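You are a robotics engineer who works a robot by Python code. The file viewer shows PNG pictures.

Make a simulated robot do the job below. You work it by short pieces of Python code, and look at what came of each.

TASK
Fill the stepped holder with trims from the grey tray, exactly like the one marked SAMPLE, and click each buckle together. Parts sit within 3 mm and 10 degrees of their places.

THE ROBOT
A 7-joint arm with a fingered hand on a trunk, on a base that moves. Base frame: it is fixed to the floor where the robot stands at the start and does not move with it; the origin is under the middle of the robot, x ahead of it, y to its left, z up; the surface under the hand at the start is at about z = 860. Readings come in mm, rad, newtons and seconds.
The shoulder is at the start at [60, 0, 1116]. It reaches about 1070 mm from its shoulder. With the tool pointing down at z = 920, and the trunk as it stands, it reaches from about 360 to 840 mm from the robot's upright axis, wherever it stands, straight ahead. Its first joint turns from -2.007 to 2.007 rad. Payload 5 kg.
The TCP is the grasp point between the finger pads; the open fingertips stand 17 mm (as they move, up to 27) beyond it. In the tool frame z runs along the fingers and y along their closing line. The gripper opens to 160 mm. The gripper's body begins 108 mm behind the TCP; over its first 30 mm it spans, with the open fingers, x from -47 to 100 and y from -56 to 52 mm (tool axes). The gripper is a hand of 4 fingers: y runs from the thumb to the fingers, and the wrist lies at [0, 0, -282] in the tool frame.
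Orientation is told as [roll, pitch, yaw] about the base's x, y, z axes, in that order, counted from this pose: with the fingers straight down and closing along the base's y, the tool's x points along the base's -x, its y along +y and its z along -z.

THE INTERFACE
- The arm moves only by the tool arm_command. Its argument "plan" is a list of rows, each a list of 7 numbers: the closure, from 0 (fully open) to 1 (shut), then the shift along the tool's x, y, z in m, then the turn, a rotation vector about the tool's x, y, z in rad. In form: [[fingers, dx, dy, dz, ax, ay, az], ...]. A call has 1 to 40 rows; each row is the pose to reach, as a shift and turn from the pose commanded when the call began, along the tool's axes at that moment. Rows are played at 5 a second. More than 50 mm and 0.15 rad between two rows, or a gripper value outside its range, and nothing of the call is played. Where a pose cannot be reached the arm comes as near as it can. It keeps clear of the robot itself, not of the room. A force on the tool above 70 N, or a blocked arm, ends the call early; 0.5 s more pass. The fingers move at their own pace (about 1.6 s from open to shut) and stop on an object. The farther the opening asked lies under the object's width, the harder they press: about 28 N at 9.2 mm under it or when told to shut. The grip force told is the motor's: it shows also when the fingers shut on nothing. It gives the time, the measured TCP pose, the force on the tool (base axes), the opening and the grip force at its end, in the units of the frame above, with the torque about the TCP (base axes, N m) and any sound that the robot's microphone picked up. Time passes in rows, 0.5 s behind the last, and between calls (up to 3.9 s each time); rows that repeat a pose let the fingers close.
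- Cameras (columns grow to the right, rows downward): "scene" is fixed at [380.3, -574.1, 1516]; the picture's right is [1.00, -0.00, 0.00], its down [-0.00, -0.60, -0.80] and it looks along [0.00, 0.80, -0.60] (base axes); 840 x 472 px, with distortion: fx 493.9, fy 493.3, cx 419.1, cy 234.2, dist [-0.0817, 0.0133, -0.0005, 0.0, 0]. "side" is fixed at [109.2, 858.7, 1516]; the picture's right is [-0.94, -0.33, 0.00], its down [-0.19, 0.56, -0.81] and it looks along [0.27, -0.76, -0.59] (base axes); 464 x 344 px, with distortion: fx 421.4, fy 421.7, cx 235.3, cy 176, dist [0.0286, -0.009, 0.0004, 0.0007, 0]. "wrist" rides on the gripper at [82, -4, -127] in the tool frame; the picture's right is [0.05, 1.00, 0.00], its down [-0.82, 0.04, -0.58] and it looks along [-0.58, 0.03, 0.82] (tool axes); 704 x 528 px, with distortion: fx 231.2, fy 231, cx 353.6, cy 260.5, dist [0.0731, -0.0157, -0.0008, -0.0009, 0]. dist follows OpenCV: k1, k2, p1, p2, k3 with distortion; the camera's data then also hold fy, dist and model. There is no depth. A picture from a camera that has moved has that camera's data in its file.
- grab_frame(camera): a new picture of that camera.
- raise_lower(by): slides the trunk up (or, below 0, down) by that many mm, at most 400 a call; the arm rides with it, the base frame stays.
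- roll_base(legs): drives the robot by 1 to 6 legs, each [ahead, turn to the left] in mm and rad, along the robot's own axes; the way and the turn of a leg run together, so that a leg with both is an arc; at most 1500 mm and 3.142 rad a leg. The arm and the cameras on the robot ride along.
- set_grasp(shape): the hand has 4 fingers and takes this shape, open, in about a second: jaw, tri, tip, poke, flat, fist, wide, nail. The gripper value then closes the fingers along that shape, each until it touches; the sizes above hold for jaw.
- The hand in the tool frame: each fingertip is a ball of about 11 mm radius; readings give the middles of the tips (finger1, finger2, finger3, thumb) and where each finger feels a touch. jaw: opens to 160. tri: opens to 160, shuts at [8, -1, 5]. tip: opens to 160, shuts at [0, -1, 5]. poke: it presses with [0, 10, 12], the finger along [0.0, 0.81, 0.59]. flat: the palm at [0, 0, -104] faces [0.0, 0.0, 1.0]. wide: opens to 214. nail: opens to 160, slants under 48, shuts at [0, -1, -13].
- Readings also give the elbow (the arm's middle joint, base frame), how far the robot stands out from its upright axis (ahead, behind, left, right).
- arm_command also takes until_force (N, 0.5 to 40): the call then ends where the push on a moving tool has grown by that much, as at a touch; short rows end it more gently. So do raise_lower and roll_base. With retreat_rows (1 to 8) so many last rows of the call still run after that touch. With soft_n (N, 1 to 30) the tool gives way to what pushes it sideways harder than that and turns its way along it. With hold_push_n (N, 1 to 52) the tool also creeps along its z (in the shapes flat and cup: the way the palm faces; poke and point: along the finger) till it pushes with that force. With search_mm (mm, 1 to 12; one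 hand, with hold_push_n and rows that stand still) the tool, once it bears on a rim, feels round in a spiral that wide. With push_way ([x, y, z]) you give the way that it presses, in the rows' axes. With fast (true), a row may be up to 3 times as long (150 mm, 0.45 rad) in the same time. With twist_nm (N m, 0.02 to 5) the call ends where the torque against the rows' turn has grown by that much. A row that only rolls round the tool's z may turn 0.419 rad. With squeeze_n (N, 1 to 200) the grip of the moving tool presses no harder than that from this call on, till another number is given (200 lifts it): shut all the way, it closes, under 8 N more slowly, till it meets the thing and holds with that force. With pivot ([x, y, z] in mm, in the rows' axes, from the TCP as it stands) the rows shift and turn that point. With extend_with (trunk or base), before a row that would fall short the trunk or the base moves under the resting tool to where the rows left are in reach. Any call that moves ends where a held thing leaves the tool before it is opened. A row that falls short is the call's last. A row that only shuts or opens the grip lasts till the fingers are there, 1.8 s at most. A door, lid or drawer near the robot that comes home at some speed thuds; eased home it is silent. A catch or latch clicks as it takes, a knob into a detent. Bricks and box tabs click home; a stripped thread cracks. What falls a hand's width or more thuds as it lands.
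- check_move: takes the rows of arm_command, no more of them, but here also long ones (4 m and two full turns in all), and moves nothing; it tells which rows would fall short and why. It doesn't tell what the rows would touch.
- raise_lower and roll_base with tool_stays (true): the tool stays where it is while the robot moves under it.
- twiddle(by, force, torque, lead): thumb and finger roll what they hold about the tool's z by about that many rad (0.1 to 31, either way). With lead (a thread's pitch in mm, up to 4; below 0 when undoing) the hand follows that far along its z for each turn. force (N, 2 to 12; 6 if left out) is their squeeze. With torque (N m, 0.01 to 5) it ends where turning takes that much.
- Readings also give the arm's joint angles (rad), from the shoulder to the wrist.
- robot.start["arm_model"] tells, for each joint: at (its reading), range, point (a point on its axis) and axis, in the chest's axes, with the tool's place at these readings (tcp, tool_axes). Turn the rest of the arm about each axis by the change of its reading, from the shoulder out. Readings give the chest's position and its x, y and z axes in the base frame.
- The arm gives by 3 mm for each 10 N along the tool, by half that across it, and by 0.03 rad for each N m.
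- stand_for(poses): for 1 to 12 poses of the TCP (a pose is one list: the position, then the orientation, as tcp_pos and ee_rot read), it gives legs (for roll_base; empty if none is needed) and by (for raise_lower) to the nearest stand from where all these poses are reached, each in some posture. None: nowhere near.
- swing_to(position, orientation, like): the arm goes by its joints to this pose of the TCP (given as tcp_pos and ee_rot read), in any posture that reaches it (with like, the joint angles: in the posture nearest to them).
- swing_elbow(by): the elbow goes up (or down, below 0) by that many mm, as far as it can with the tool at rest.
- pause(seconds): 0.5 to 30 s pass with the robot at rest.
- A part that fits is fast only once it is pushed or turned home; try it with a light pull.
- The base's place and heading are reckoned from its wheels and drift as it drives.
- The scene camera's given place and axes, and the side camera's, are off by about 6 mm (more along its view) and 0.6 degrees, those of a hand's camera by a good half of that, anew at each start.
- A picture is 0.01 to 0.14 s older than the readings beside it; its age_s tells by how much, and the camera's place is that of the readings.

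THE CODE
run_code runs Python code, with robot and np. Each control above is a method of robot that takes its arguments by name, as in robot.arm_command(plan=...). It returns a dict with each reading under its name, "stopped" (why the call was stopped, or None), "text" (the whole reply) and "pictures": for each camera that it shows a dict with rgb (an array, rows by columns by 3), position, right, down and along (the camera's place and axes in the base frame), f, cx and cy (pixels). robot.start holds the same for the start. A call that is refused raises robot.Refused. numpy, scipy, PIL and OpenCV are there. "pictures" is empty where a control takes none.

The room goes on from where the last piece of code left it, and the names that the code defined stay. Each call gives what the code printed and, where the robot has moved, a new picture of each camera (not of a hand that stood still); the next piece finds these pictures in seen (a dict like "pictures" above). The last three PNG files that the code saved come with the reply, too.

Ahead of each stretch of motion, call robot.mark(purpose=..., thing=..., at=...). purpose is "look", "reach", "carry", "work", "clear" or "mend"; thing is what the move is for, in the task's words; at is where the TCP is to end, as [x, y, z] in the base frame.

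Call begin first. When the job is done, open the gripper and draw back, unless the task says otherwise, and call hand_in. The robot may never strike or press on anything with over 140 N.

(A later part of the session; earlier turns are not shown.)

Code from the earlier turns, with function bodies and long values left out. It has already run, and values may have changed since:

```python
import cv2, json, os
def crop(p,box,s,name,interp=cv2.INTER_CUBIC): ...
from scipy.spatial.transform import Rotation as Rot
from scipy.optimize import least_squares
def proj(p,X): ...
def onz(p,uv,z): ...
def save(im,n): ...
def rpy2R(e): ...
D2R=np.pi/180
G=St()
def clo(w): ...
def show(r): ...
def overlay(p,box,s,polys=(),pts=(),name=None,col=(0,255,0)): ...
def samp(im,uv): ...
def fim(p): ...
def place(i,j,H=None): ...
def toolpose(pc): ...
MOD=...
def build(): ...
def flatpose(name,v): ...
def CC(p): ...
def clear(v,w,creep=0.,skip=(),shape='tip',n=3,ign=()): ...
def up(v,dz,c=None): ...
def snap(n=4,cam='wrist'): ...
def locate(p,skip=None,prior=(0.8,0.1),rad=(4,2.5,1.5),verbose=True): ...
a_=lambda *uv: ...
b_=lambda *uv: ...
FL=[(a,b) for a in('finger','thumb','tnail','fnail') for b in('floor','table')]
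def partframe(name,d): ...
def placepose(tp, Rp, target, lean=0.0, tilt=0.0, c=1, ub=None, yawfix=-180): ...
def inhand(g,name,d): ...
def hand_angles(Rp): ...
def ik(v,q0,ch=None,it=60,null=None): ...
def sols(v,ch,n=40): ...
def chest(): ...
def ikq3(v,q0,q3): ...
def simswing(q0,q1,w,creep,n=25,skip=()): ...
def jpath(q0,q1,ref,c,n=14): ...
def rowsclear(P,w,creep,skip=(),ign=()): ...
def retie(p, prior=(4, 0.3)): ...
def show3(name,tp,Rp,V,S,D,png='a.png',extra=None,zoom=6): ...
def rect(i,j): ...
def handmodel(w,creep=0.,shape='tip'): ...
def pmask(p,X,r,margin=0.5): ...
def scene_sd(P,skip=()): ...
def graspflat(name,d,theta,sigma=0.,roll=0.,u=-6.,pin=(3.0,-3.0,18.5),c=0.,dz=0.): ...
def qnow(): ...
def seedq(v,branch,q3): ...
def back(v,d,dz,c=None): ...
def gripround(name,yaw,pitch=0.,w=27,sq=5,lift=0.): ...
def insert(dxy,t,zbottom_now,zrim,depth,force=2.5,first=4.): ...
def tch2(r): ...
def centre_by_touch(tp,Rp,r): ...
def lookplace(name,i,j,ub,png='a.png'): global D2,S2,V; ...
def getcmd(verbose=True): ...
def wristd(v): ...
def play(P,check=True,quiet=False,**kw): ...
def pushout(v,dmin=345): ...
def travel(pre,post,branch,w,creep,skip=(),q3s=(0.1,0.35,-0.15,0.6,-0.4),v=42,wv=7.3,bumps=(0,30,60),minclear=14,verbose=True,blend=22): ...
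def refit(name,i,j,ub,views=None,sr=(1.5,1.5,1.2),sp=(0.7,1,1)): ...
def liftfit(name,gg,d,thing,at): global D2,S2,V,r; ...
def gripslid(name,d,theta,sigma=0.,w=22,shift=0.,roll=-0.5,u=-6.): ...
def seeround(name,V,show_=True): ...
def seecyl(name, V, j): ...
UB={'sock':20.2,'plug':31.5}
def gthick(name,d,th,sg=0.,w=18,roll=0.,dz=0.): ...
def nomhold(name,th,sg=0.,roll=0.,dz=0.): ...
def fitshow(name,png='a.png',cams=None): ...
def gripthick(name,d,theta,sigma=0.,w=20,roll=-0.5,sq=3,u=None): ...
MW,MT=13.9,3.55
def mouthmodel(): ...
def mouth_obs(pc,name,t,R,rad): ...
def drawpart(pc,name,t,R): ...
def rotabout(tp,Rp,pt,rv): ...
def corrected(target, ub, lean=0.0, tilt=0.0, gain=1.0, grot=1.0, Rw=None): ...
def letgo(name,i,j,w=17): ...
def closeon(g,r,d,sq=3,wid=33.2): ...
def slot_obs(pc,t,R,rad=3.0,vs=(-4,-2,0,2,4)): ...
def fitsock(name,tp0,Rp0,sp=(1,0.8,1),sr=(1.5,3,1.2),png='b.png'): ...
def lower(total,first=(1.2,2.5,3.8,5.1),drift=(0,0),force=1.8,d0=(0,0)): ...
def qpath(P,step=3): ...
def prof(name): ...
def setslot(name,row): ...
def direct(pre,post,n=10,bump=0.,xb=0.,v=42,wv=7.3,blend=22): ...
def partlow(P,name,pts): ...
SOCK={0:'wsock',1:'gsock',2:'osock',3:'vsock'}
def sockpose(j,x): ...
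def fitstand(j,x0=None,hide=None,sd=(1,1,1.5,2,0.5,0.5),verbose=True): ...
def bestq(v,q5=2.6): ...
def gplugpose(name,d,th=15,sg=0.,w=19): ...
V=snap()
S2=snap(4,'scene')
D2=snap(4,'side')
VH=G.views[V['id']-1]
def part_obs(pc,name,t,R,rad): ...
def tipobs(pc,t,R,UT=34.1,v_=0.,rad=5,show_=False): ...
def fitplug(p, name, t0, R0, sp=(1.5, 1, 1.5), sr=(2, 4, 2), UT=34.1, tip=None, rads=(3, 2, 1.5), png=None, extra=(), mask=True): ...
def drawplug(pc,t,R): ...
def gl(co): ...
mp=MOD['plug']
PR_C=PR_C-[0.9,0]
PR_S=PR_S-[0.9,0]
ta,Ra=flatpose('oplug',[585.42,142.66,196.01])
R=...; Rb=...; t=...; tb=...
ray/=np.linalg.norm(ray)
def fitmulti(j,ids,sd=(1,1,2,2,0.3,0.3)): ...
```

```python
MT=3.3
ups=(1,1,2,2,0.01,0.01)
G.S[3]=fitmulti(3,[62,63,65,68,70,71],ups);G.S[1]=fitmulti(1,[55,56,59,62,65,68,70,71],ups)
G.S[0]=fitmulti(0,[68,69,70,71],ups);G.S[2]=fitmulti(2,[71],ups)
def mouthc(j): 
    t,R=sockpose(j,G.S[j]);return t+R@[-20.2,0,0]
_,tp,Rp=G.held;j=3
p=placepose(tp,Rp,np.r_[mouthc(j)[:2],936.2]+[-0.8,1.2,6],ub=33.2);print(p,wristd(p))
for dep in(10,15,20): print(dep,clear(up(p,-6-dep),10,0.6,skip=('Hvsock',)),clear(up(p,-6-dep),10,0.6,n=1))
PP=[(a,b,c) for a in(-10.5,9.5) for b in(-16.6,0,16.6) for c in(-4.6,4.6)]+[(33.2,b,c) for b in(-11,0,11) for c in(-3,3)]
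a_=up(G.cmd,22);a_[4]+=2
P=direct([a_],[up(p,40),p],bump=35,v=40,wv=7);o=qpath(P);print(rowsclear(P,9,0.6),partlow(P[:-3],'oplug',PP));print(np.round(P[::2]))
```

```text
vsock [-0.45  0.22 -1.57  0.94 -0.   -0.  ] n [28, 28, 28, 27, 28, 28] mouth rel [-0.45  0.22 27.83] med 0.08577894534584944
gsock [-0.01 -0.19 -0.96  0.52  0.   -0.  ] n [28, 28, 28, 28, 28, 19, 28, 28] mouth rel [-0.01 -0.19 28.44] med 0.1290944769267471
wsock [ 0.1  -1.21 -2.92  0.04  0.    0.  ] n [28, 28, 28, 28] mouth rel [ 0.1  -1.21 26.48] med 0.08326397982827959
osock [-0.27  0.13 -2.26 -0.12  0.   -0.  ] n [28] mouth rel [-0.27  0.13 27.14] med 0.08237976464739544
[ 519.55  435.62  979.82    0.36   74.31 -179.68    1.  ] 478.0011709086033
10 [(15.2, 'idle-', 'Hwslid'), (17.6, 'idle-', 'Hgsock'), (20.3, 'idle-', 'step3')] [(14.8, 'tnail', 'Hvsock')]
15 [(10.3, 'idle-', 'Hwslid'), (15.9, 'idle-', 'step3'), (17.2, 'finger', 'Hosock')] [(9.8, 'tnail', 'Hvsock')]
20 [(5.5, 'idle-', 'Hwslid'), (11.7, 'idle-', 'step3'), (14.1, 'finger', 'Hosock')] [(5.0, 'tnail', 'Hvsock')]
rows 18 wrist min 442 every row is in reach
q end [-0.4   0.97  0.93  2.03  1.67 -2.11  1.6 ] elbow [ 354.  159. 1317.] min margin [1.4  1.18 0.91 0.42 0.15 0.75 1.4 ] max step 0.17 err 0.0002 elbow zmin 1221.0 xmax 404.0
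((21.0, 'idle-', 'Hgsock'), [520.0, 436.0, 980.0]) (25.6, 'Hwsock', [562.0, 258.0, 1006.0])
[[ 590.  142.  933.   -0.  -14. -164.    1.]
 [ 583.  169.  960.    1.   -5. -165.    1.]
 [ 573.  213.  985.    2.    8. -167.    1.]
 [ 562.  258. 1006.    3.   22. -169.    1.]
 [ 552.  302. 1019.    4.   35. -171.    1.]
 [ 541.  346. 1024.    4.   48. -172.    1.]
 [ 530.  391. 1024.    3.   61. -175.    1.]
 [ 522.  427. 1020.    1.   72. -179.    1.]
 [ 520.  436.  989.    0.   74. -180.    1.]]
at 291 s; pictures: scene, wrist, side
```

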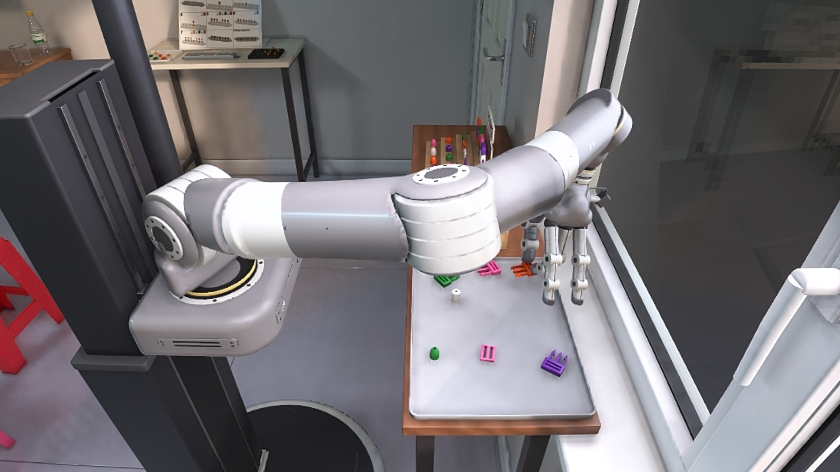

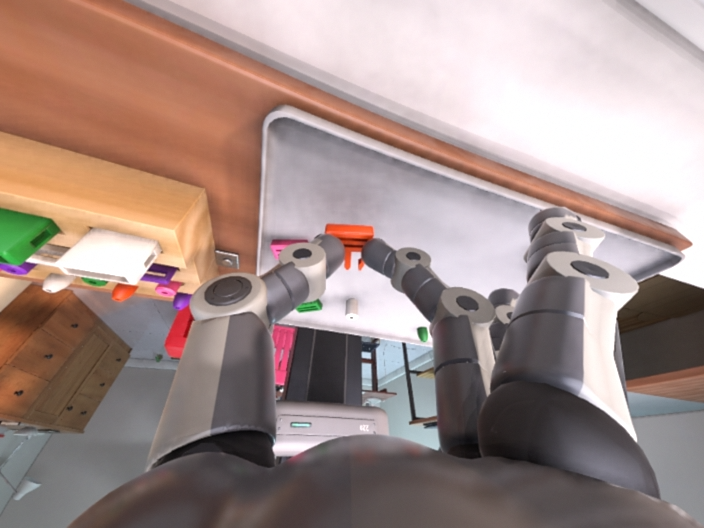

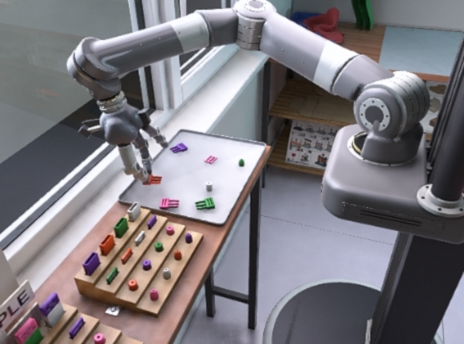

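```python
def mouthpoly(j,x=None,outer=True):
    t,R=sockpose(j,G.S[j] if x is None else x);rc=lambda a,b:np.array([[-20.2,a,b],[-20.2,a,-b],[-20.2,-a,-b],[-20.2,-a,b],[-20.2,a,b]])@R.T+t
    return [rc(MW,MT)]+([rc(16.6,5.9)] if outer else [])
def lookplug(name,j,fit=True,tip=None,sp=(0.4,0.8,0.4),sr=(1.2,2.5,1.2)):
    global V,S2,D2
    V=snap();S2=snap(4,'scene');D2=snap(4,'side');pc,t,R=locate(V);_,tp,Rp=G.held;tw,Rw=t+R@tp,R@Rp
    if fit:
        tw,Rw=fitplug(V,name,tw,Rw,sp=sp,sr=sr,UT=32.7,tip=tip,png='b.png',extra=mouthpoly(j));G.held=(name,R.T@(tw-t),R.T@Rw)
    ims=[]
    for p_ in(S2,D2):
        c_=CC(p_);uv=proj(c_,tw+Rw@[25,0,0]);ims.append(cv2.resize(overlay(p_,(uv[0]-20,uv[1]-20,uv[0]+20,uv[1]+20),16,drawplug(c_,tw,Rw)+[proj(c_,e_) for e_ in mouthpoly(j,outer=False)]),(640,640)))
    save(np.hstack(ims),'a.png');crop(V,(305,220,395,295),12,'c.png')
    bt=tw+Rw@[33.2,0,0];print('tip',bt,'mouth',mouthc(j),'diff',mouthc(j)-bt,'rot',Rot.from_matrix(Rw@sockpose(j,G.S[j])[1].T).as_rotvec()/D2R);return bt
r=play(P)
bt=lookplug('oplug',3)
```

```text
t 295.3 stop: None | meas [ 519.9   436.1   978.8    -0.34   74.31 -180.21] err [ 0.35  0.48 -1.02 -0.7   0.   -0.52] 
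  F [-0.4, 0.5, 0.5] T [0.03, 0.04, 0.01] w 10.0 gf 3.2 tips [[29.9, 109.8, -4.0], [-0.5, 14.0, 5.9], [-29.9, 109.9, -3.4], [-0.8, -17.7, 4.3]] 
  q [-0.382, 0.986, 0.949, 2.032, 1.667, -2.135, 1.597] chest 1117.9 {'touch': [None, [2.4, 12.9, 17.7], None, [3.0, -20.5, 19.1]], "joints allow a turn about the tool's z of": [1.396, -4.538]}
view fit [ 1.03 -1.34  0.98 -0.02 -0.04 -0.01] n 39 med 0.1 tool [521.09 435.16 980.39] [ -0.43  74.36 179.67] minus cmd [ 1.54 -0.46  0.57]
plug change [ 0.02 -0.28 -0.04  0.21 -2.12  0.61] sd [0.3  0.14 0.29 0.97 0.47 0.46] n 23 tip [346.78 270.12] res -0.040243787319726346
tip [540.42 438.75 942.8 ] mouth [540.84 437.9  935.88] diff [ 0.42 -0.85 -6.92] rot [-0.41  2.07 -1.03]
at 295 s; pictures: scene, wrist, side, b.png, a.png, c.png
```

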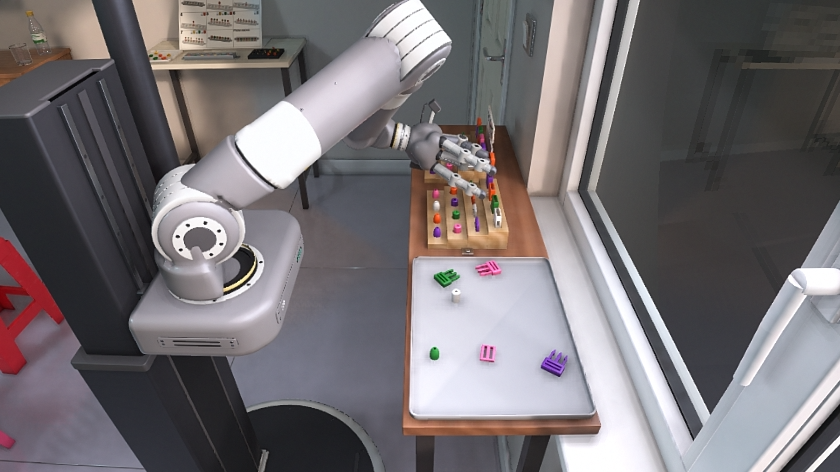

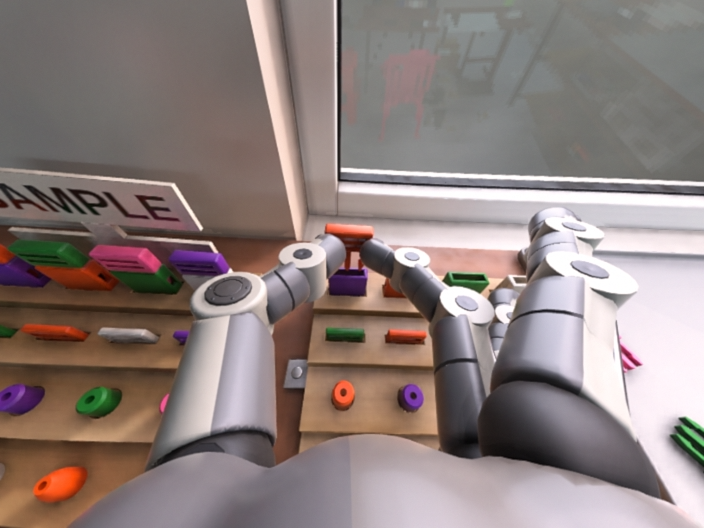

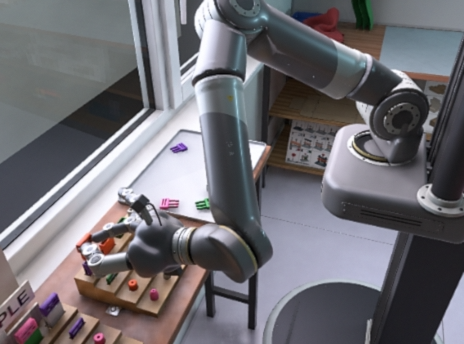

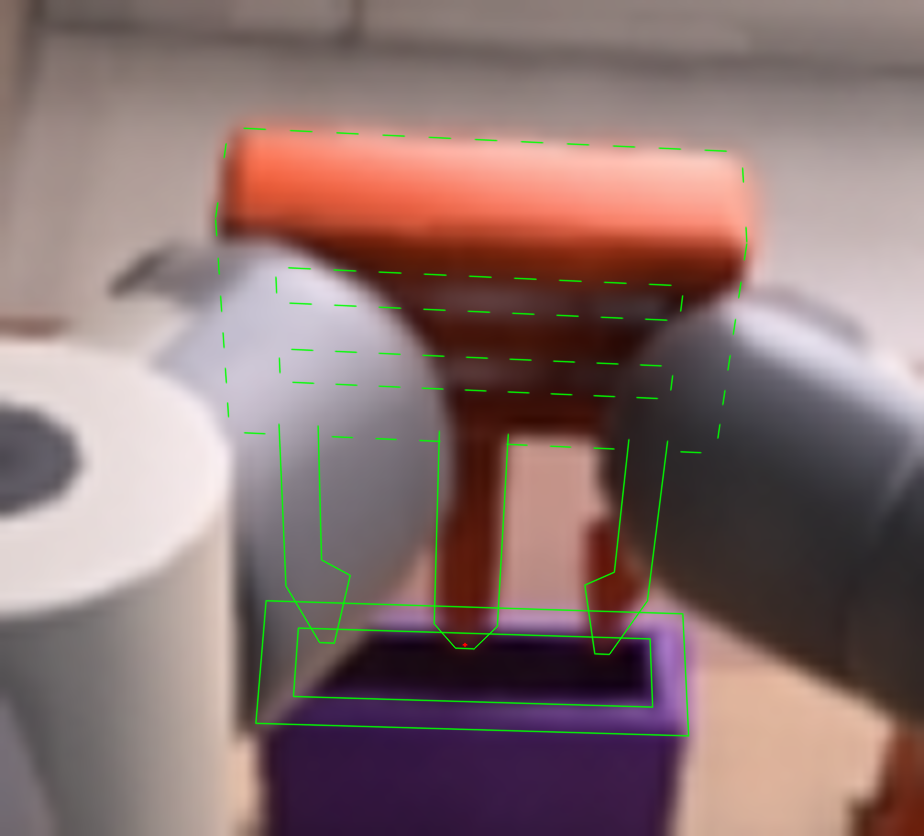

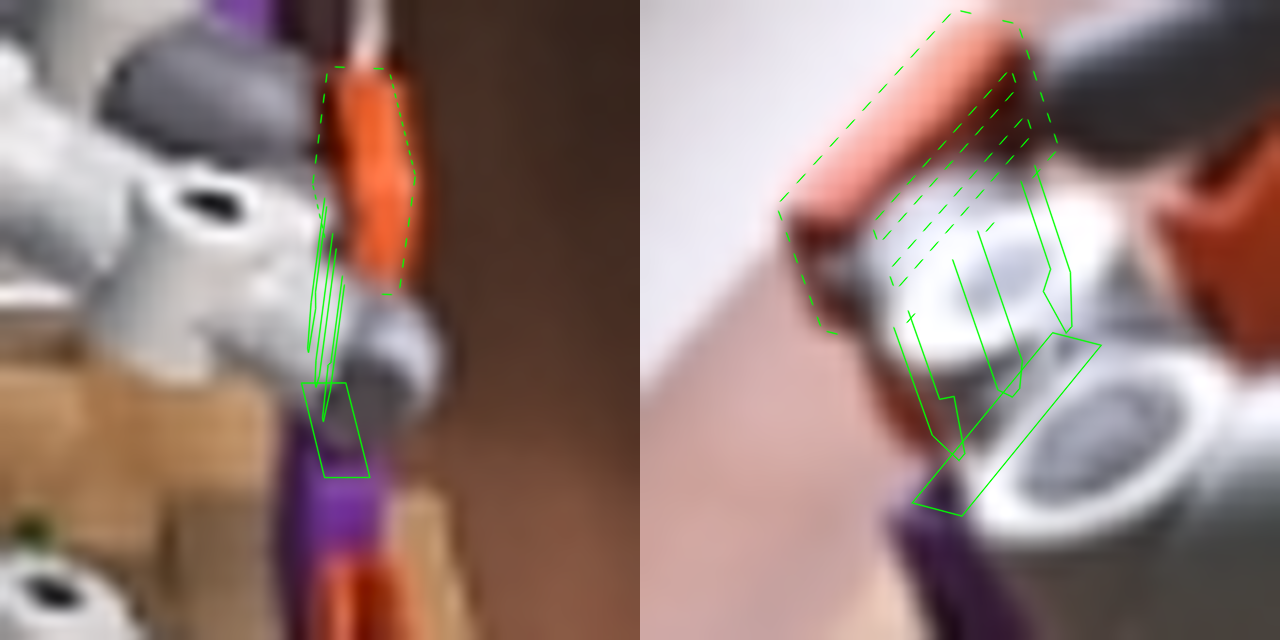

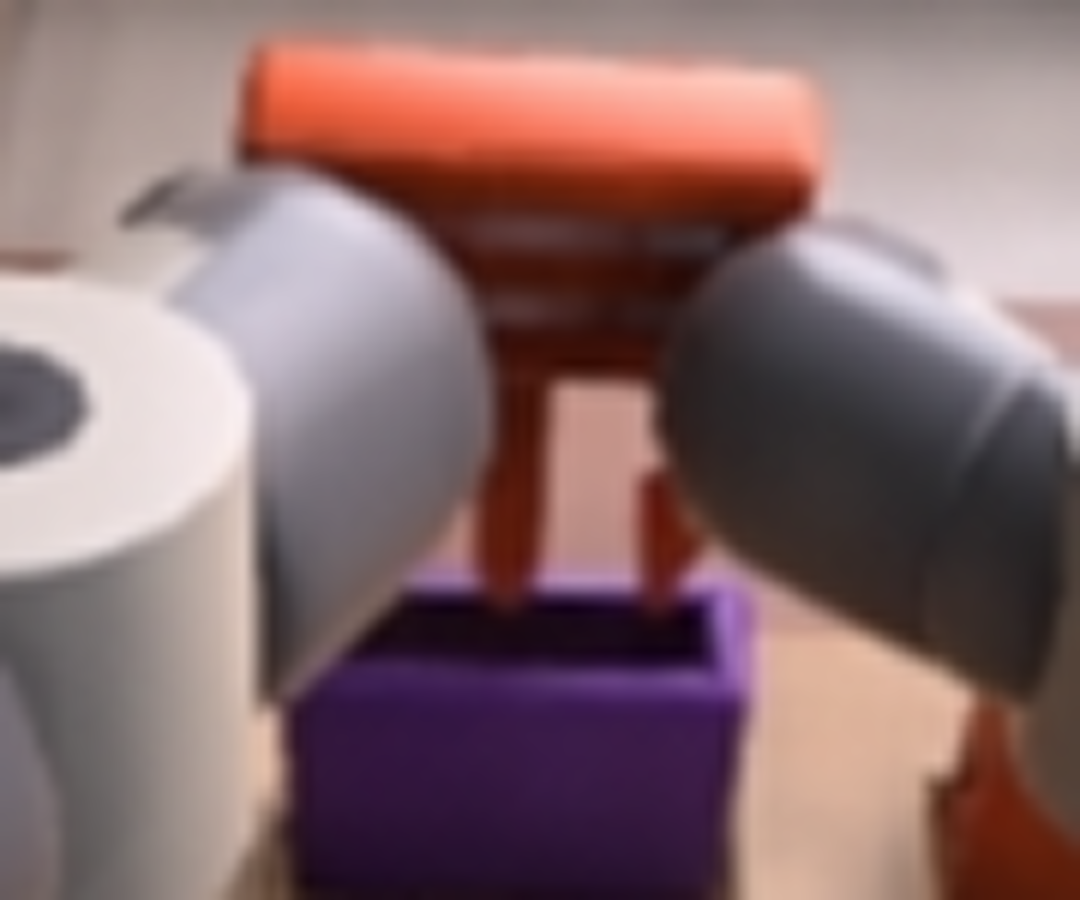

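```python
A_=G.views[73];ims=[cv2.resize(p_['rgb'][218:285,318:382],None,fx=12,fy=12,interpolation=cv2.INTER_CUBIC) for p_ in(A_,V)]
for im in ims:
    for y in range(220,285,5): cv2.line(im,(0,int((y-218+0.5)*12)),(767,int((y-218+0.5)*12)),(0,255,0),1);cv2.putText(im,str(y),(2,int((y-218+0.5)*12)-2),0,0.4,(0,0,255),1)
save(np.hstack(ims),'a.png')
for nm,cols,rows in(('top',(345,354),range(221,229)),('shoulder',(353,357),range(247,256)),('barb',(358,360),range(255,263)),('tip',(346,349),range(264,280)),('mouth',(351,355),range(264,280))):
    print(nm)
    for y in rows: print(' ',y,A_['rgb'][y,cols[0]:cols[1]].mean(0).round(),V['rgb'][y,cols[0]:cols[1]].mean(0).round())
```

```text
top
  221 [172. 159. 166.] [149. 133. 129.]
  222 [175. 159. 165.] [158. 137. 133.]
  223 [185. 153. 157.] [173. 140. 135.]
  224 [197. 131. 126.] [201. 153. 145.]
  225 [206.  95.  76.] [245. 181. 170.]
  226 [223.  80.  45.] [252. 177. 164.]
  227 [239.  81.  38.] [251. 163. 146.]
  228 [245.  83.  36.] [251. 149. 129.]
shoulder
  247 [137.  44.  22.] [52. 16. 12.]
  248 [181.  69.  42.] [56. 15.  8.]
  249 [193.  74.  45.] [60. 16.  8.]
  250 [183.  74.  52.] [60. 16.  8.]
  251 [188. 107.  97.] [103.  59.  51.]
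  252 [222. 176. 177.] [174. 129. 120.]
  253 [218. 196. 204.] [196. 148. 138.]
  254 [214. 200. 209.] [196. 148. 137.]
  255 [214. 202. 212.] [196. 147. 136.]
barb
  255 [216. 204. 214.] [151. 112. 104.]
  256 [221. 208. 217.] [164. 122. 114.]
  257 [225. 208. 216.] [180. 136. 127.]
  258 [207. 180. 186.] [184. 134. 126.]
  259 [148. 108. 112.] [144.  90.  83.]
  260 [126.  74.  75.] [116.  54.  48.]
  261 [131.  70.  70.] [115.  49.  42.]
  262 [136.  70.  66.] [118.  48.  40.]
tip
  264 [234.  85.  44.] [92. 27. 12.]
  265 [239.  89.  46.] [92. 27. 12.]
  266 [241.  92.  50.] [92. 25. 14.]
  267 [235.  95.  59.] [94. 28. 22.]
  268 [225. 108.  83.] [94. 33. 34.]
  269 [228. 147. 137.] [81. 31. 35.]
  270 [239. 195. 198.] [56. 20. 27.]
  271 [228. 209. 217.] [33. 11. 19.]
  272 [223. 211. 221.] [26.  9. 18.]
  273 [222. 212. 222.] [25.  8. 21.]
  274 [224. 214. 224.] [29.  9. 31.]
  275 [225. 215. 225.] [49. 22. 60.]
  276 [226. 216. 226.] [71. 38. 90.]
  277 [227. 217. 226.] [68. 34. 90.]
  278 [227. 216. 225.] [61. 28. 81.]
  279 [227. 217. 226.] [57. 25. 74.]
mouth
  264 [234. 211. 217.] [186. 139. 132.]
  265 [234. 212. 219.] [184. 137. 133.]
  266 [234. 214. 221.] [182. 135. 140.]
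  267 [233. 214. 222.] [180. 135. 159.]
  268 [232. 216. 225.] [172. 133. 173.]
  269 [229. 216. 226.] [ 94.  63. 104.]
  270 [227. 216. 226.] [30.  7. 37.]
  271 [226. 216. 226.] [26.  8. 27.]
  272 [225. 215. 225.] [25. 10. 23.]
  273 [225. 215. 224.] [26. 10. 24.]
  274 [225. 215. 225.] [28.  8. 31.]
  275 [225. 216. 225.] [52. 25. 64.]
  276 [226. 216. 226.] [ 90.  56. 112.]
  277 [227. 217. 226.] [ 82.  46. 108.]
  278 [228. 217. 227.] [64. 30. 87.]
  279 [228. 218. 227.] [58. 25. 76.]
at 295 s; pictures: a.png
```

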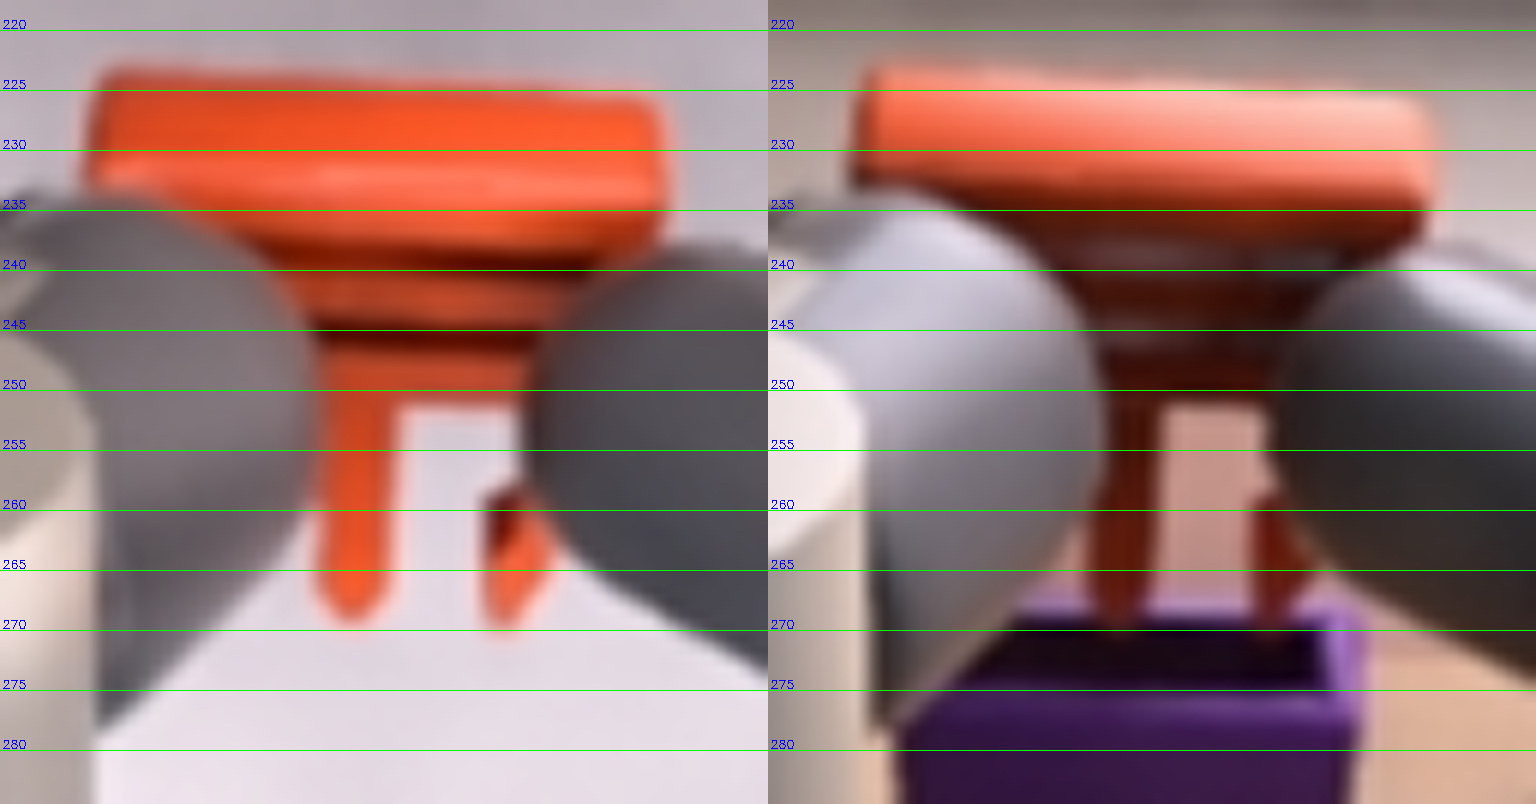

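```python
pc=CC(V);t,R=toolpose(pc)
tl,Rl=toolpose(CC(A_));tb,Rb=fitplug(A_,'oplug',tl+Rl@np.array([1.55,-3.5,20.6]),Rl@rpy2R(np.array([-0.1,-15.7,0.1])*D2R).T,sp=(1,1,1),UT=32.7)
ray=tb-CC(A_)['position'];ray/=np.linalg.norm(ray);tp,Rp=Rl.T@(tb+0.5*ray-tl),Rl.T@Rb
tp,Rp=rotabout(tp,Rp,np.array([-2,0,3.]),[0,-0.5,0]);G.held=('oplug',tp,Rp)
bt=t+R@(tp+Rp@[33.2,0,0]);print('tip',bt,'row',proj(pc,t+R@(tp+Rp@[33.2,0,2.97])),'rot',Rot.from_matrix(R@Rp@sockpose(3,G.S[3])[1].T).as_rotvec()/D2R)
for z in(935.3,936.1,936.9):
    a_,b_=onz(pc,np.array([352.5,268.6]),z),onz(pc,np.array([352.5,275.3]),z);print(z,'far',a_,'near',b_,'centre',(a_[0]+b_[0])/2)
print('right inner edge',onz(pc,np.array([364.2,272.8]),936.1))
print(fitmulti(3,[62,63,65,68,70,71,V['id'],V['id'],V['id']],ups))
```

```text
plug change [-0.03 -0.01  0.12 -0.04 -0.   -0.03] sd [0.56 0.12 0.54 0.9  0.43 0.43] n 59 tip [346.72 269.22] res -0.11926042970784015
tip [541.29 438.84 942.78] row [346.7  269.68] rot [ 0.22  0.45 -0.77]
Traceback (most recent call last):
  File "code140", line 7, in <module>
    a_,b_=onz(pc,np.array([352.5,268.6]),z),onz(pc,np.array([352.5,275.3]),z);print(z,'far',a_,'near',b_,'centre',(a_[0]+b_[0])/2)
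          ~~~^^^^^^^^^^^^^^^^^^^^^^^^^^^^^^
  File "code3", line 25, in onz
    c,v=ray(p,uv);t=(z-c[2])/v[...,2]
        ~~~^^^^^^
TypeError: 'numpy.ndarray' object is not callable
at 295 s; pictures: none, as the robot has not moved
```

```python
import linecache,ast
src=''.join(linecache.getlines('code3'))
for nd in ast.parse(src).body:
    if isinstance(nd,ast.FunctionDef) and nd.name=='ray': print(ast.get_source_segment(src,nd));exec(ast.get_source_segment(src,nd),globals())
defs={}
for k_ in range(1,141):
    s_=''.join(linecache.getlines('code%d'%k_))
    try: tr_=ast.parse(s_)
    except Exception: continue
    for nd in tr_.body:
        if isinstance(nd,ast.FunctionDef): defs.setdefault(nd.name,[]).append(k_)
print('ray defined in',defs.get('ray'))
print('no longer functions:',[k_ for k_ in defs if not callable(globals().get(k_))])
for z in(935.3,936.1,936.9):
    fa,nb=onz(pc,np.array([352.5,268.6]),z),onz(pc,np.array([352.5,275.3]),z);print(z,'far',fa,'near',nb,'centre',(fa[0]+nb[0])/2)
print('right inner edge',onz(pc,np.array([364.2,272.8]),936.1))
print(fitmulti(3,[62,63,65,68,70,71,V['id'],V['id'],V['id']],ups))
```

```text
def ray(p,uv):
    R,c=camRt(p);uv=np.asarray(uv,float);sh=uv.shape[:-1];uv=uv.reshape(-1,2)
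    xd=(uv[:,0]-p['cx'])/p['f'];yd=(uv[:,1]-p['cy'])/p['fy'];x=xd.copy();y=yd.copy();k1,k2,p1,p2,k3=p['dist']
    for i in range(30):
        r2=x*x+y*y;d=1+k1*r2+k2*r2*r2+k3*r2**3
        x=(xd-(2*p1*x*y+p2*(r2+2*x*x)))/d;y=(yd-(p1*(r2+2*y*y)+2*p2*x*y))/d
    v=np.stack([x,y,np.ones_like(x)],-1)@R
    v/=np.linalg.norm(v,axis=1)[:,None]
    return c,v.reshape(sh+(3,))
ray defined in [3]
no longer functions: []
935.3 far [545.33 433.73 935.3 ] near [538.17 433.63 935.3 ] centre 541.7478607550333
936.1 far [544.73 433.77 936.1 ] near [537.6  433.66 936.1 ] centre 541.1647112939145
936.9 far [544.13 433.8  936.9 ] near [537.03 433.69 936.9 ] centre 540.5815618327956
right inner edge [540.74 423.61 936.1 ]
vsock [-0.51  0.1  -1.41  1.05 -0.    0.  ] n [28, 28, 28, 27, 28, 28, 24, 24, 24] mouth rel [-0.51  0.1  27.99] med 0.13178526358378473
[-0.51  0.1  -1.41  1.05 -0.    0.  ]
at 295 s; pictures: none, as the robot has not moved
```

```python
G.S[3]=np.array([-0.51,0.1,-1.41,1.0,0,0])
def relmouth(j,z=None,cols=((351,355),)):
    # mouth centre in the present wrist view, from its far and near inner edges in linear light
    pc=CC(V);t,R=sockpose(j,G.S[j]);z=mouthc(j)[2] if z is None else z;out=[]
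    F=(fim(pc)/255.)**2.2
    for v_ in(4,5,6):
        row=[]
        for s_ in(-1,1):
            a=proj(pc,t+R@[-20.2,v_,s_*3.55]);o=np.arange(-3.5,3.51,0.125)*s_;pr=samp(F.astype(np.float32),(a[None]+np.c_[0*o,o])[None])[0].max(1)
            g_=pr[8:]-pr[:-8];k=np.argmax(g_*(np.abs(o[4:-4])<2.2));lo=pr[max(k+4-12,0):k+5].min();hi=pr[k+4:k+4+12].max();hl=(lo+hi)/2
            i=k+4-8+np.argmax(pr[max(k+4-8,0):]>hl);oo=np.interp(hl,pr[i-1:i+1],o[i-1:i+1]) if i>0 else 0;row.append(onz(pc,a+[0,oo],z))
        out.append(((row[0]+row[1])/2-R@[0,v_,0],row[0][0]-row[1][0]))
    c=np.mean([o_[0] for o_ in out],0);print('mouth in this view',c,'thickness',[round(o_[1],2) for o_ in out]);return c
def tipnow():
    _,tp,Rp=G.held;t,R=toolpose(CC(V));return t+R@(tp+Rp@[33.2,0,0])
m_=relmouth(3)
c=corrected(np.r_[m_[0],437.6,m_[2]+2.5],33.2,Rw=sockpose(3,G.S[3])[1]);print(G.cmd,c)
r=play([G.cmd+(c-G.cmd)*0.35,G.cmd+(c-G.cmd)*0.75,c])
bt=lookplug('oplug',3,fit=False);m_=relmouth(3);print('diff',m_-tipnow())
```

```text
mouth in this view [541.09 437.78 936.04] thickness [np.float64(7.07), np.float64(7.08), np.float64(7.05)]
[ 519.55  435.62  979.82    0.36   74.31 -179.68    1.  ] [ 519.11  434.23  975.44    1.2    74.75 -178.04    1.  ]
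t 296.0 stop: None | meas [ 519.6   435.    975.9     1.49   74.66 -177.96] err [ 0.49  0.77  0.46  0.29 -0.1   0.08] 
  F [0.4, 0.5, -0.6] T [-0.03, -0.02, 0.01] w 10.0 gf 2.5 tips [[29.9, 109.8, -4.0], [-0.5, 14.0, 5.9], [-29.9, 109.9, -3.4], [-0.8, -17.7, 4.3]] 
  q [-0.386, 0.988, 0.939, 2.04, 1.656, -2.138, 1.602] chest 1117.9 {'touch': [None, [2.0, 13.9, 17.2], None, [2.8, -20.8, 19.4]], "joints allow a turn about the tool's z of": [1.396, -4.538]}
view fit [ 1.07 -1.39  1.12 -0.02 -0.04 -0.  ] n 38 med 0.1 tool [520.49 433.75 977.14] [   1.6    74.68 -177.85] minus cmd [ 1.38 -0.49  1.7 ]
tip [540.88 437.25 939.62] mouth [540.79 437.78 936.04] diff [-0.09  0.53 -3.58] rot [-0.32  0.11 -0.31]
mouth in this view [540.85 437.78 936.04] thickness [np.float64(7.01), np.float64(6.95), np.float64(6.84)]
diff [-0.03  0.53 -3.58]
at 296 s; pictures: scene, wrist, side, a.png, c.png
```

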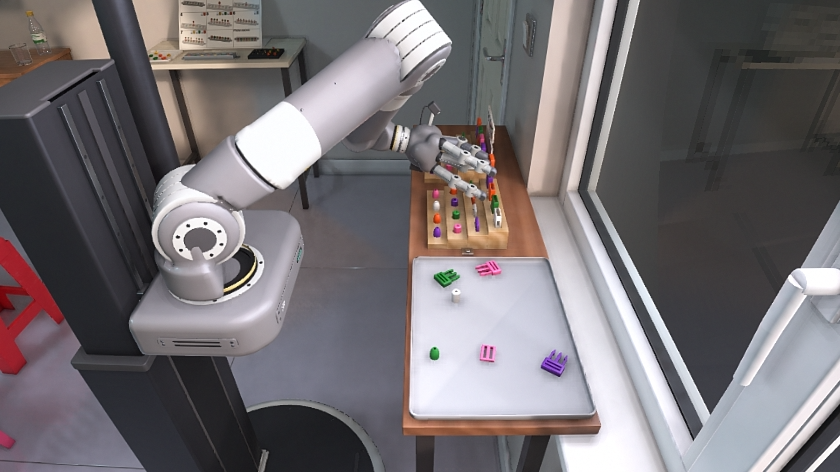

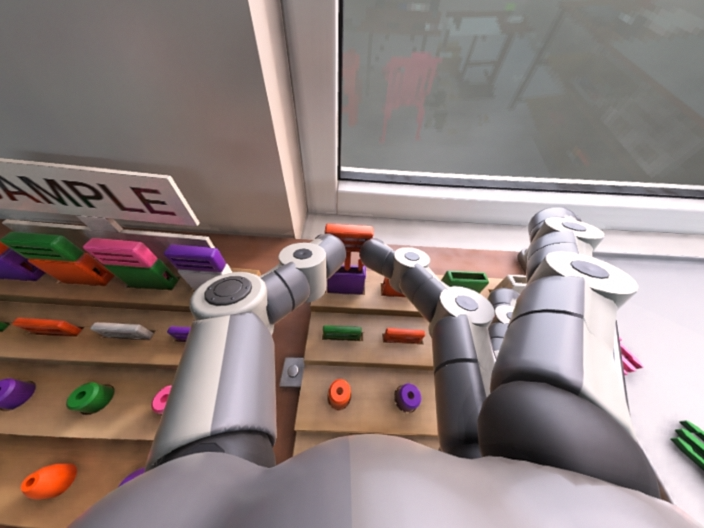

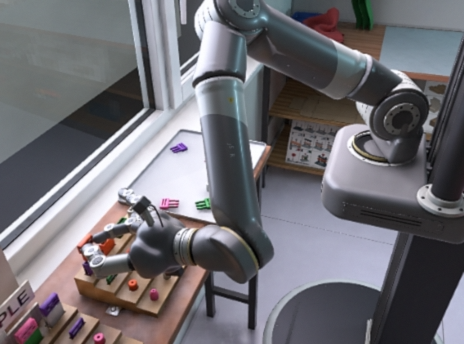

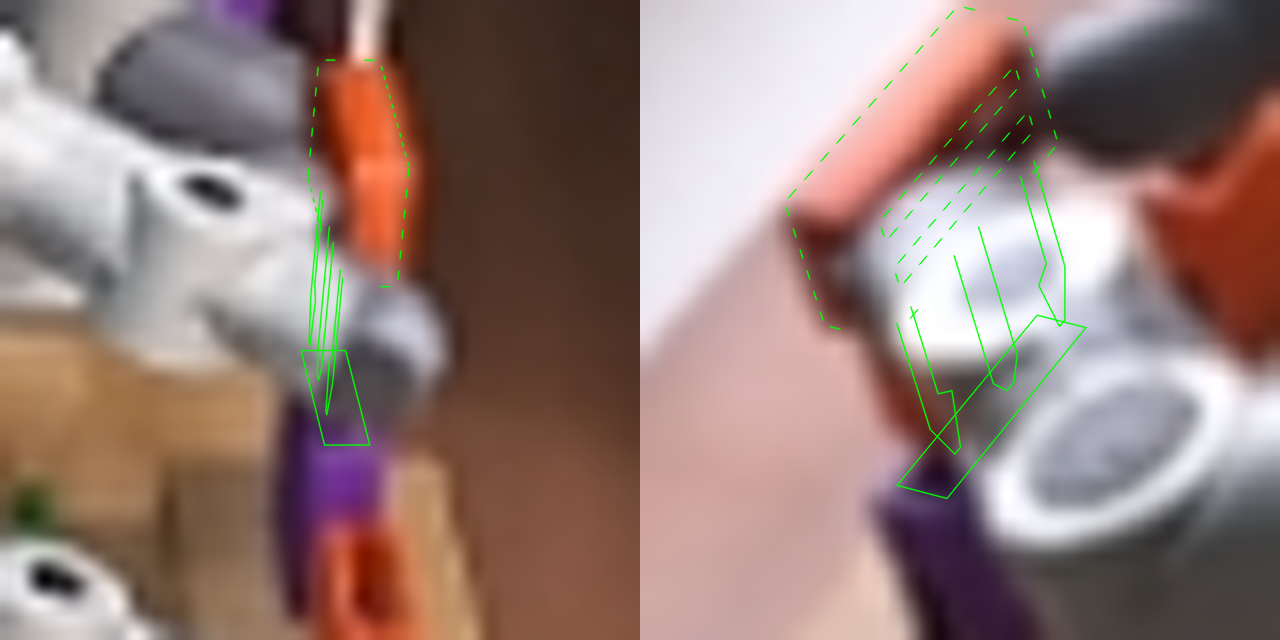

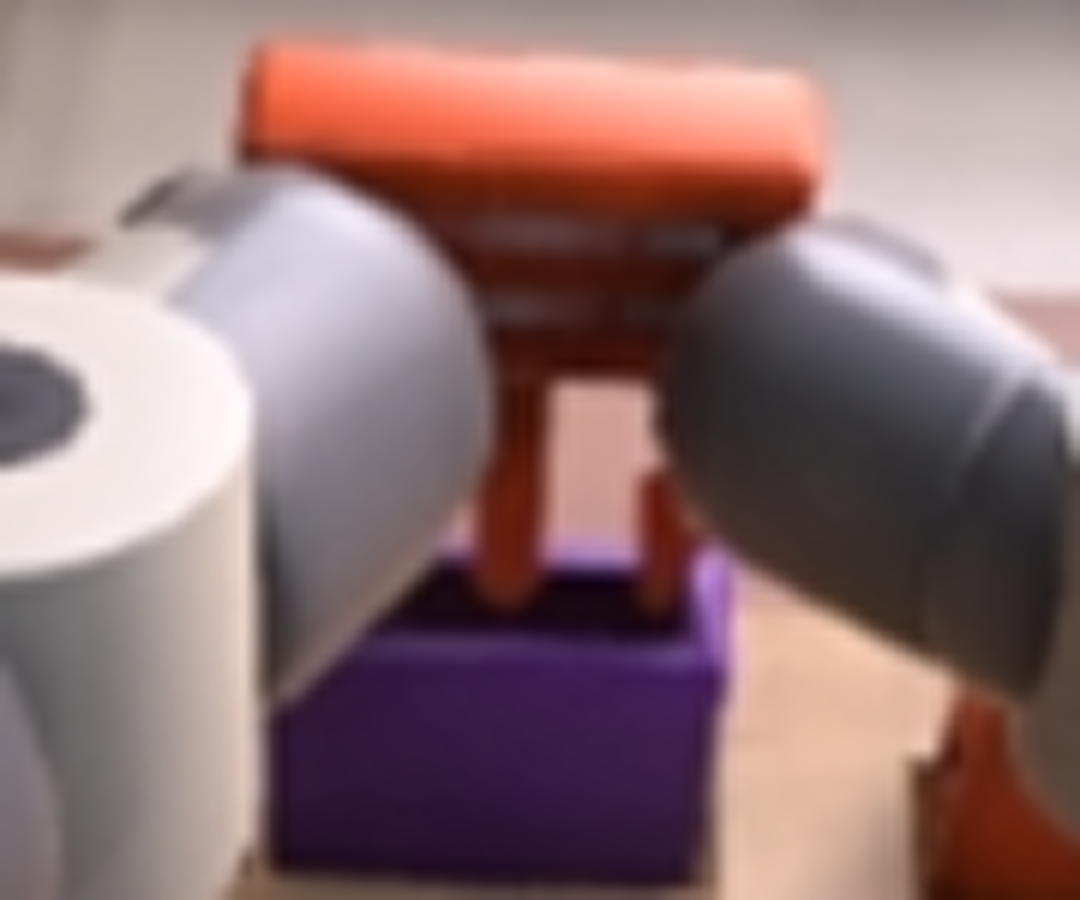

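```python
r=lower(22.5,first=(1.2,2.4,3.5,4.6,5.8),d0=(-0.35,0.4),force=1.8);print(r['text'][:600])
bt=lookplug('oplug',3,fit=False)
```

```text
t 299.0 stop: None | meas [ 519.7   434.4   952.2     1.49   74.66 -177.96] err [ 0.94 -0.23 -0.74  0.29 -0.1   0.08] 
  F [0.1, -0.7, 0.9] T [-0.01, 0.04, -0.02] w 10.0 gf 3.0 tips [[29.9, 109.8, -4.0], [-0.5, 14.0, 5.9], [-29.9, 109.9, -3.4], [-0.8, -17.7, 4.3]] 
  q [-0.407, 1.031, 0.904, 2.028, 1.639, -2.15, 1.639] chest 1117.5 {'touch': [None, [1.7, 13.4, 17.7], None, [3.2, -20.9, 18.9]], "joints allow a turn about the tool's z of": [1.396, -4.538]}
went 23.699999999999932
time_s: 299.0
tcp_pos: [519.7, 434.4, 952.2]
ee_rot: [0.026, 1.303, -3.106]
wrist_force: [0.1, -0.7, 0.9]
ft_torque: [-0.01, 0.04, -0.02]
width: 10.0
grip_force: 3.0
shape: tip
fingertips: [[29.9, 109.8, -4.0], [-0.5, 14.0, 5.9], [-29.9, 109.9, -3.4], [-0.8, -17.7, 4.3]]
touch: [-, [1.7, 13.4, 17.7], -, [3.2, -20.9, 18.9]]
joint angles: [-0.407, 1.031, 0.904, 2.028, 1.639, -2.15, 1.639]
elbow: [364.5, 167.1, 1294.7]
joints allow a turn about the tool's z of: [1.396, -4.538]
trunk travel left (down, up): [-726.0, 264.0]
robot x, y, heading: [1.0, -1.4, 0.0]
stands out: [544.0, 302.0, 509.0, 345
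view fit [ 0.63 -1.46  1.25 -0.03 -0.05  0.02] n 34 med 0.13 tool [520.47 433.24 954.  ] [   1.4    74.67 -178.02] minus cmd [ 1.71 -1.4   1.06]
tip [540.84 436.78 916.47] mouth [540.79 437.78 936.04] diff [-0.05  1.   19.57] rot [-0.27  0.12 -0.29]
at 299 s; pictures: scene, wrist, side, a.png, c.png
```

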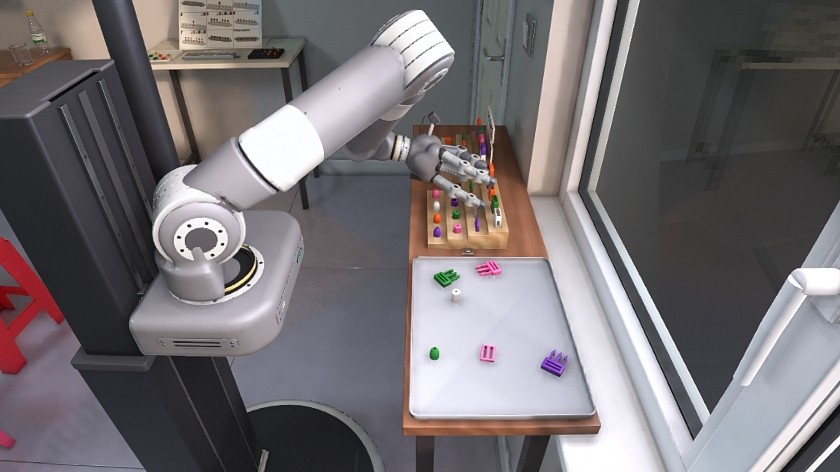

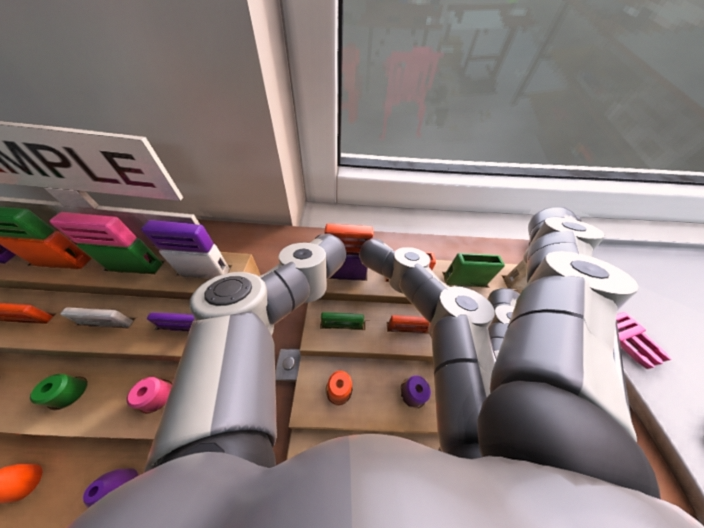

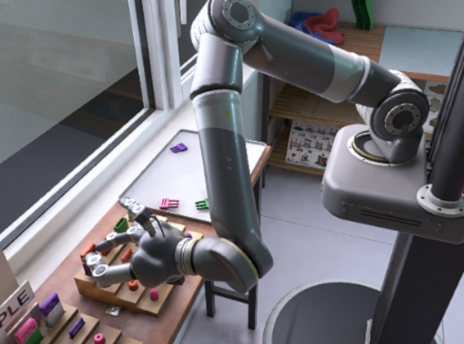

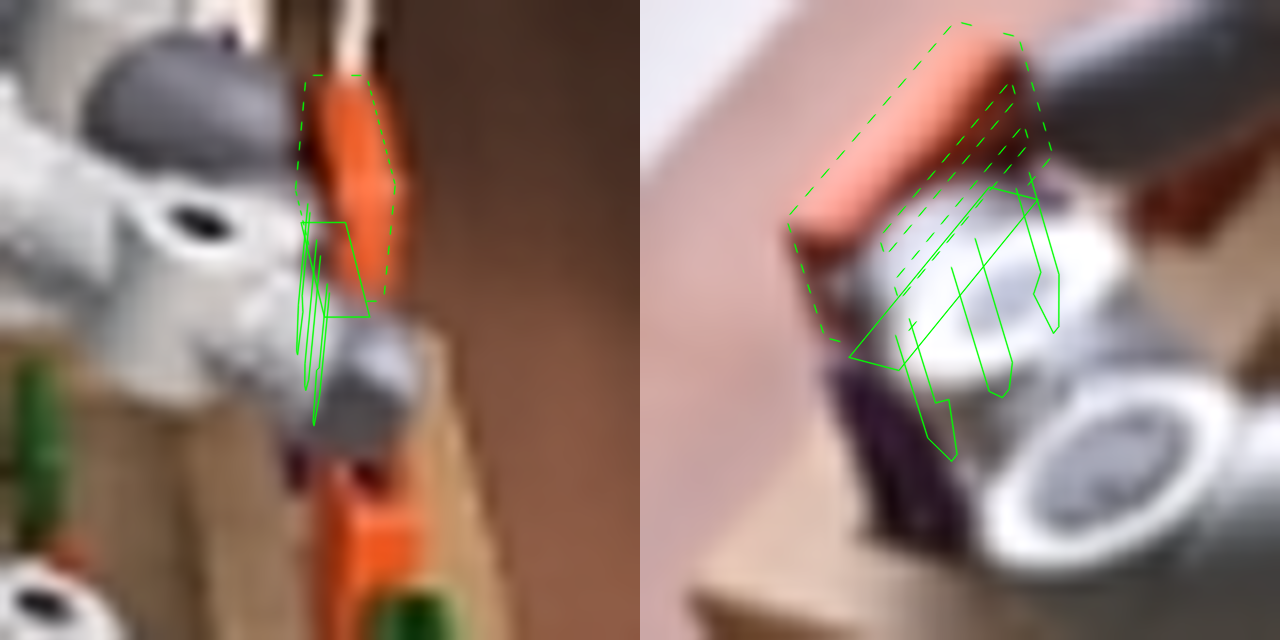

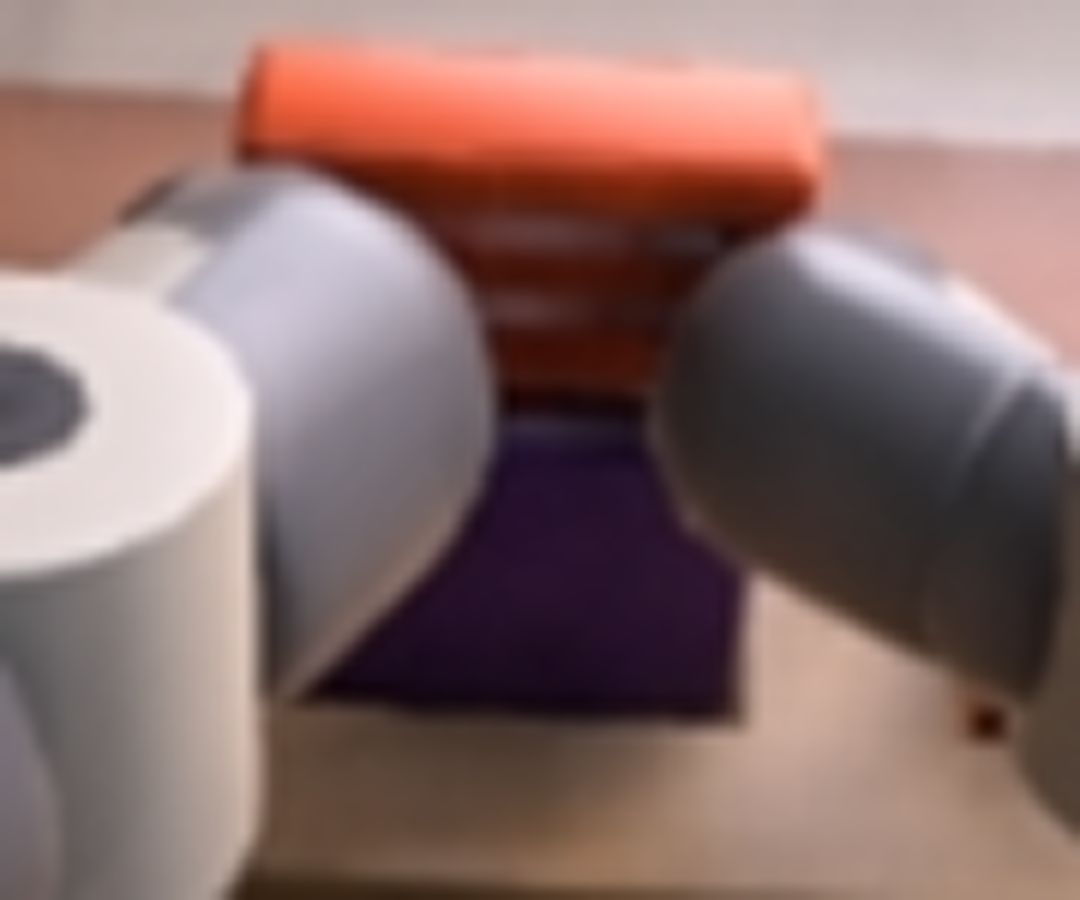

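```python
r=letgo('oplug',3,3);show(r);print(r['text'][-200:])
name='gplug';d=G.P[name][2]-360;g=gplugpose(name,d,14)
print(wristd(g),clear(g,19,0.05,skip=(name,),ign=FL,n=3),clear(g,9,0.6,skip=(name,),ign=FL,n=3))
pre=[back(G.cmd,12,12),back(G.cmd,16,55,clo(19))];post=[up(g,75),up(g,14)]
P=direct(pre,post,xb=25,bump=10);o=qpath(P);print(rowsclear(P[2:-3],19,0.2,ign=FL),rowsclear(P,19,0.2,ign=FL));print(o[::3].round(2))
V=snap();crop(V,(305,220,395,295),12,'c.png')
```

```text
t 300.3 stop: None | meas [ 517.8   435.2   953.3     1.66   74.66 -177.85] err [ 1.04  0.57  0.06  0.46 -0.1   0.19] 
  F [0.1, -0.7, 0.2] T [0.07, 0.02, 0.03] w 17.3 gf 0.0 tips [[30.4, 124.0, -14.6], [0.5, 19.7, 5.8], [-30.4, 125.3, -15.1], [0.4, -21.3, 3.8]] 
  q [-0.41, 1.026, 0.904, 2.032, 1.646, -2.152, 1.642] chest 1117.5 {"joints allow a turn about the tool's z of": [1.396, -4.712]}
 264.0]
robot x, y, heading: [1.0, -1.4, 0.0]
stands out: [541.0, 302.0, 511.0, 345.0]
chest position: [-0.6, 1.8, 1117.5]
chest axes: [[1.0, 0.0, 0.0001], [0.0, 1.0, -0.0002], [-0.0001, 0.0002, 1.0]]
322.0107452034703 [(14.4, 'thumb', 'wcyl'), (27.6, 'finger', 'rim'), (31.9, 'idle-', 'step0')] [(18.2, 'thumb', 'wcyl'), (19.2, 'idle-', 'step0'), (24.3, 'idle+', 'table')]
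rows 28 wrist min 324 every row is in reach
q end [ 0.95  0.63  1.46  2.49  2.15 -0.74  2.58] elbow [ 227. -165. 1428.] min margin [0.85 0.85 0.87 0.07 0.45 0.7  0.43] max step 0.13 err 0.0 elbow zmin 1306.0 xmax 357.0
((23.8, 'idle-', 'Hvbell'), [492.0, 325.0, 1001.0]) ((9.8, 'fnail', 'Hoplug'), [509.0, 435.0, 964.0])
[[  -0.42    1.      0.91    2.05    1.68   -2.16    1.66    0.    357.25  166.72 1306.1 ]
 [  -0.38    0.89    0.99    2.06    1.85   -2.13    1.71    0.    338.51  148.13 1346.05]
 [  -0.36    0.82    0.99    2.03    2.03   -2.07    1.97    0.    326.48  137.8  1365.99]
 [  -0.27    0.75    1.03    2.03    2.16   -1.94    2.14    0.    319.18  108.85 1387.15]
 [  -0.12    0.68    1.11    2.06    2.26   -1.77    2.26    0.    310.08   65.77 1408.76]
 [   0.11    0.6     1.22    2.12    2.32   -1.56    2.35    0.    292.58   11.57 1429.62]
 [   0.43    0.54    1.38    2.21    2.38   -1.31    2.39    0.    263.14  -49.34 1445.95]
 [   0.82    0.55    1.59    2.33    2.41   -1.08    2.43    0.    226.61 -119.18 1448.43]
 [   1.11    0.64    1.68    2.45    2.36   -0.89    2.49    0.    197.94 -186.1  1430.06]
 [   0.95    0.63    1.46    2.49    2.15   -0.74    2.58    0.    227.34 -165.1  1427.54]]
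at 300 s; pictures: scene, wrist, side, c.png
```

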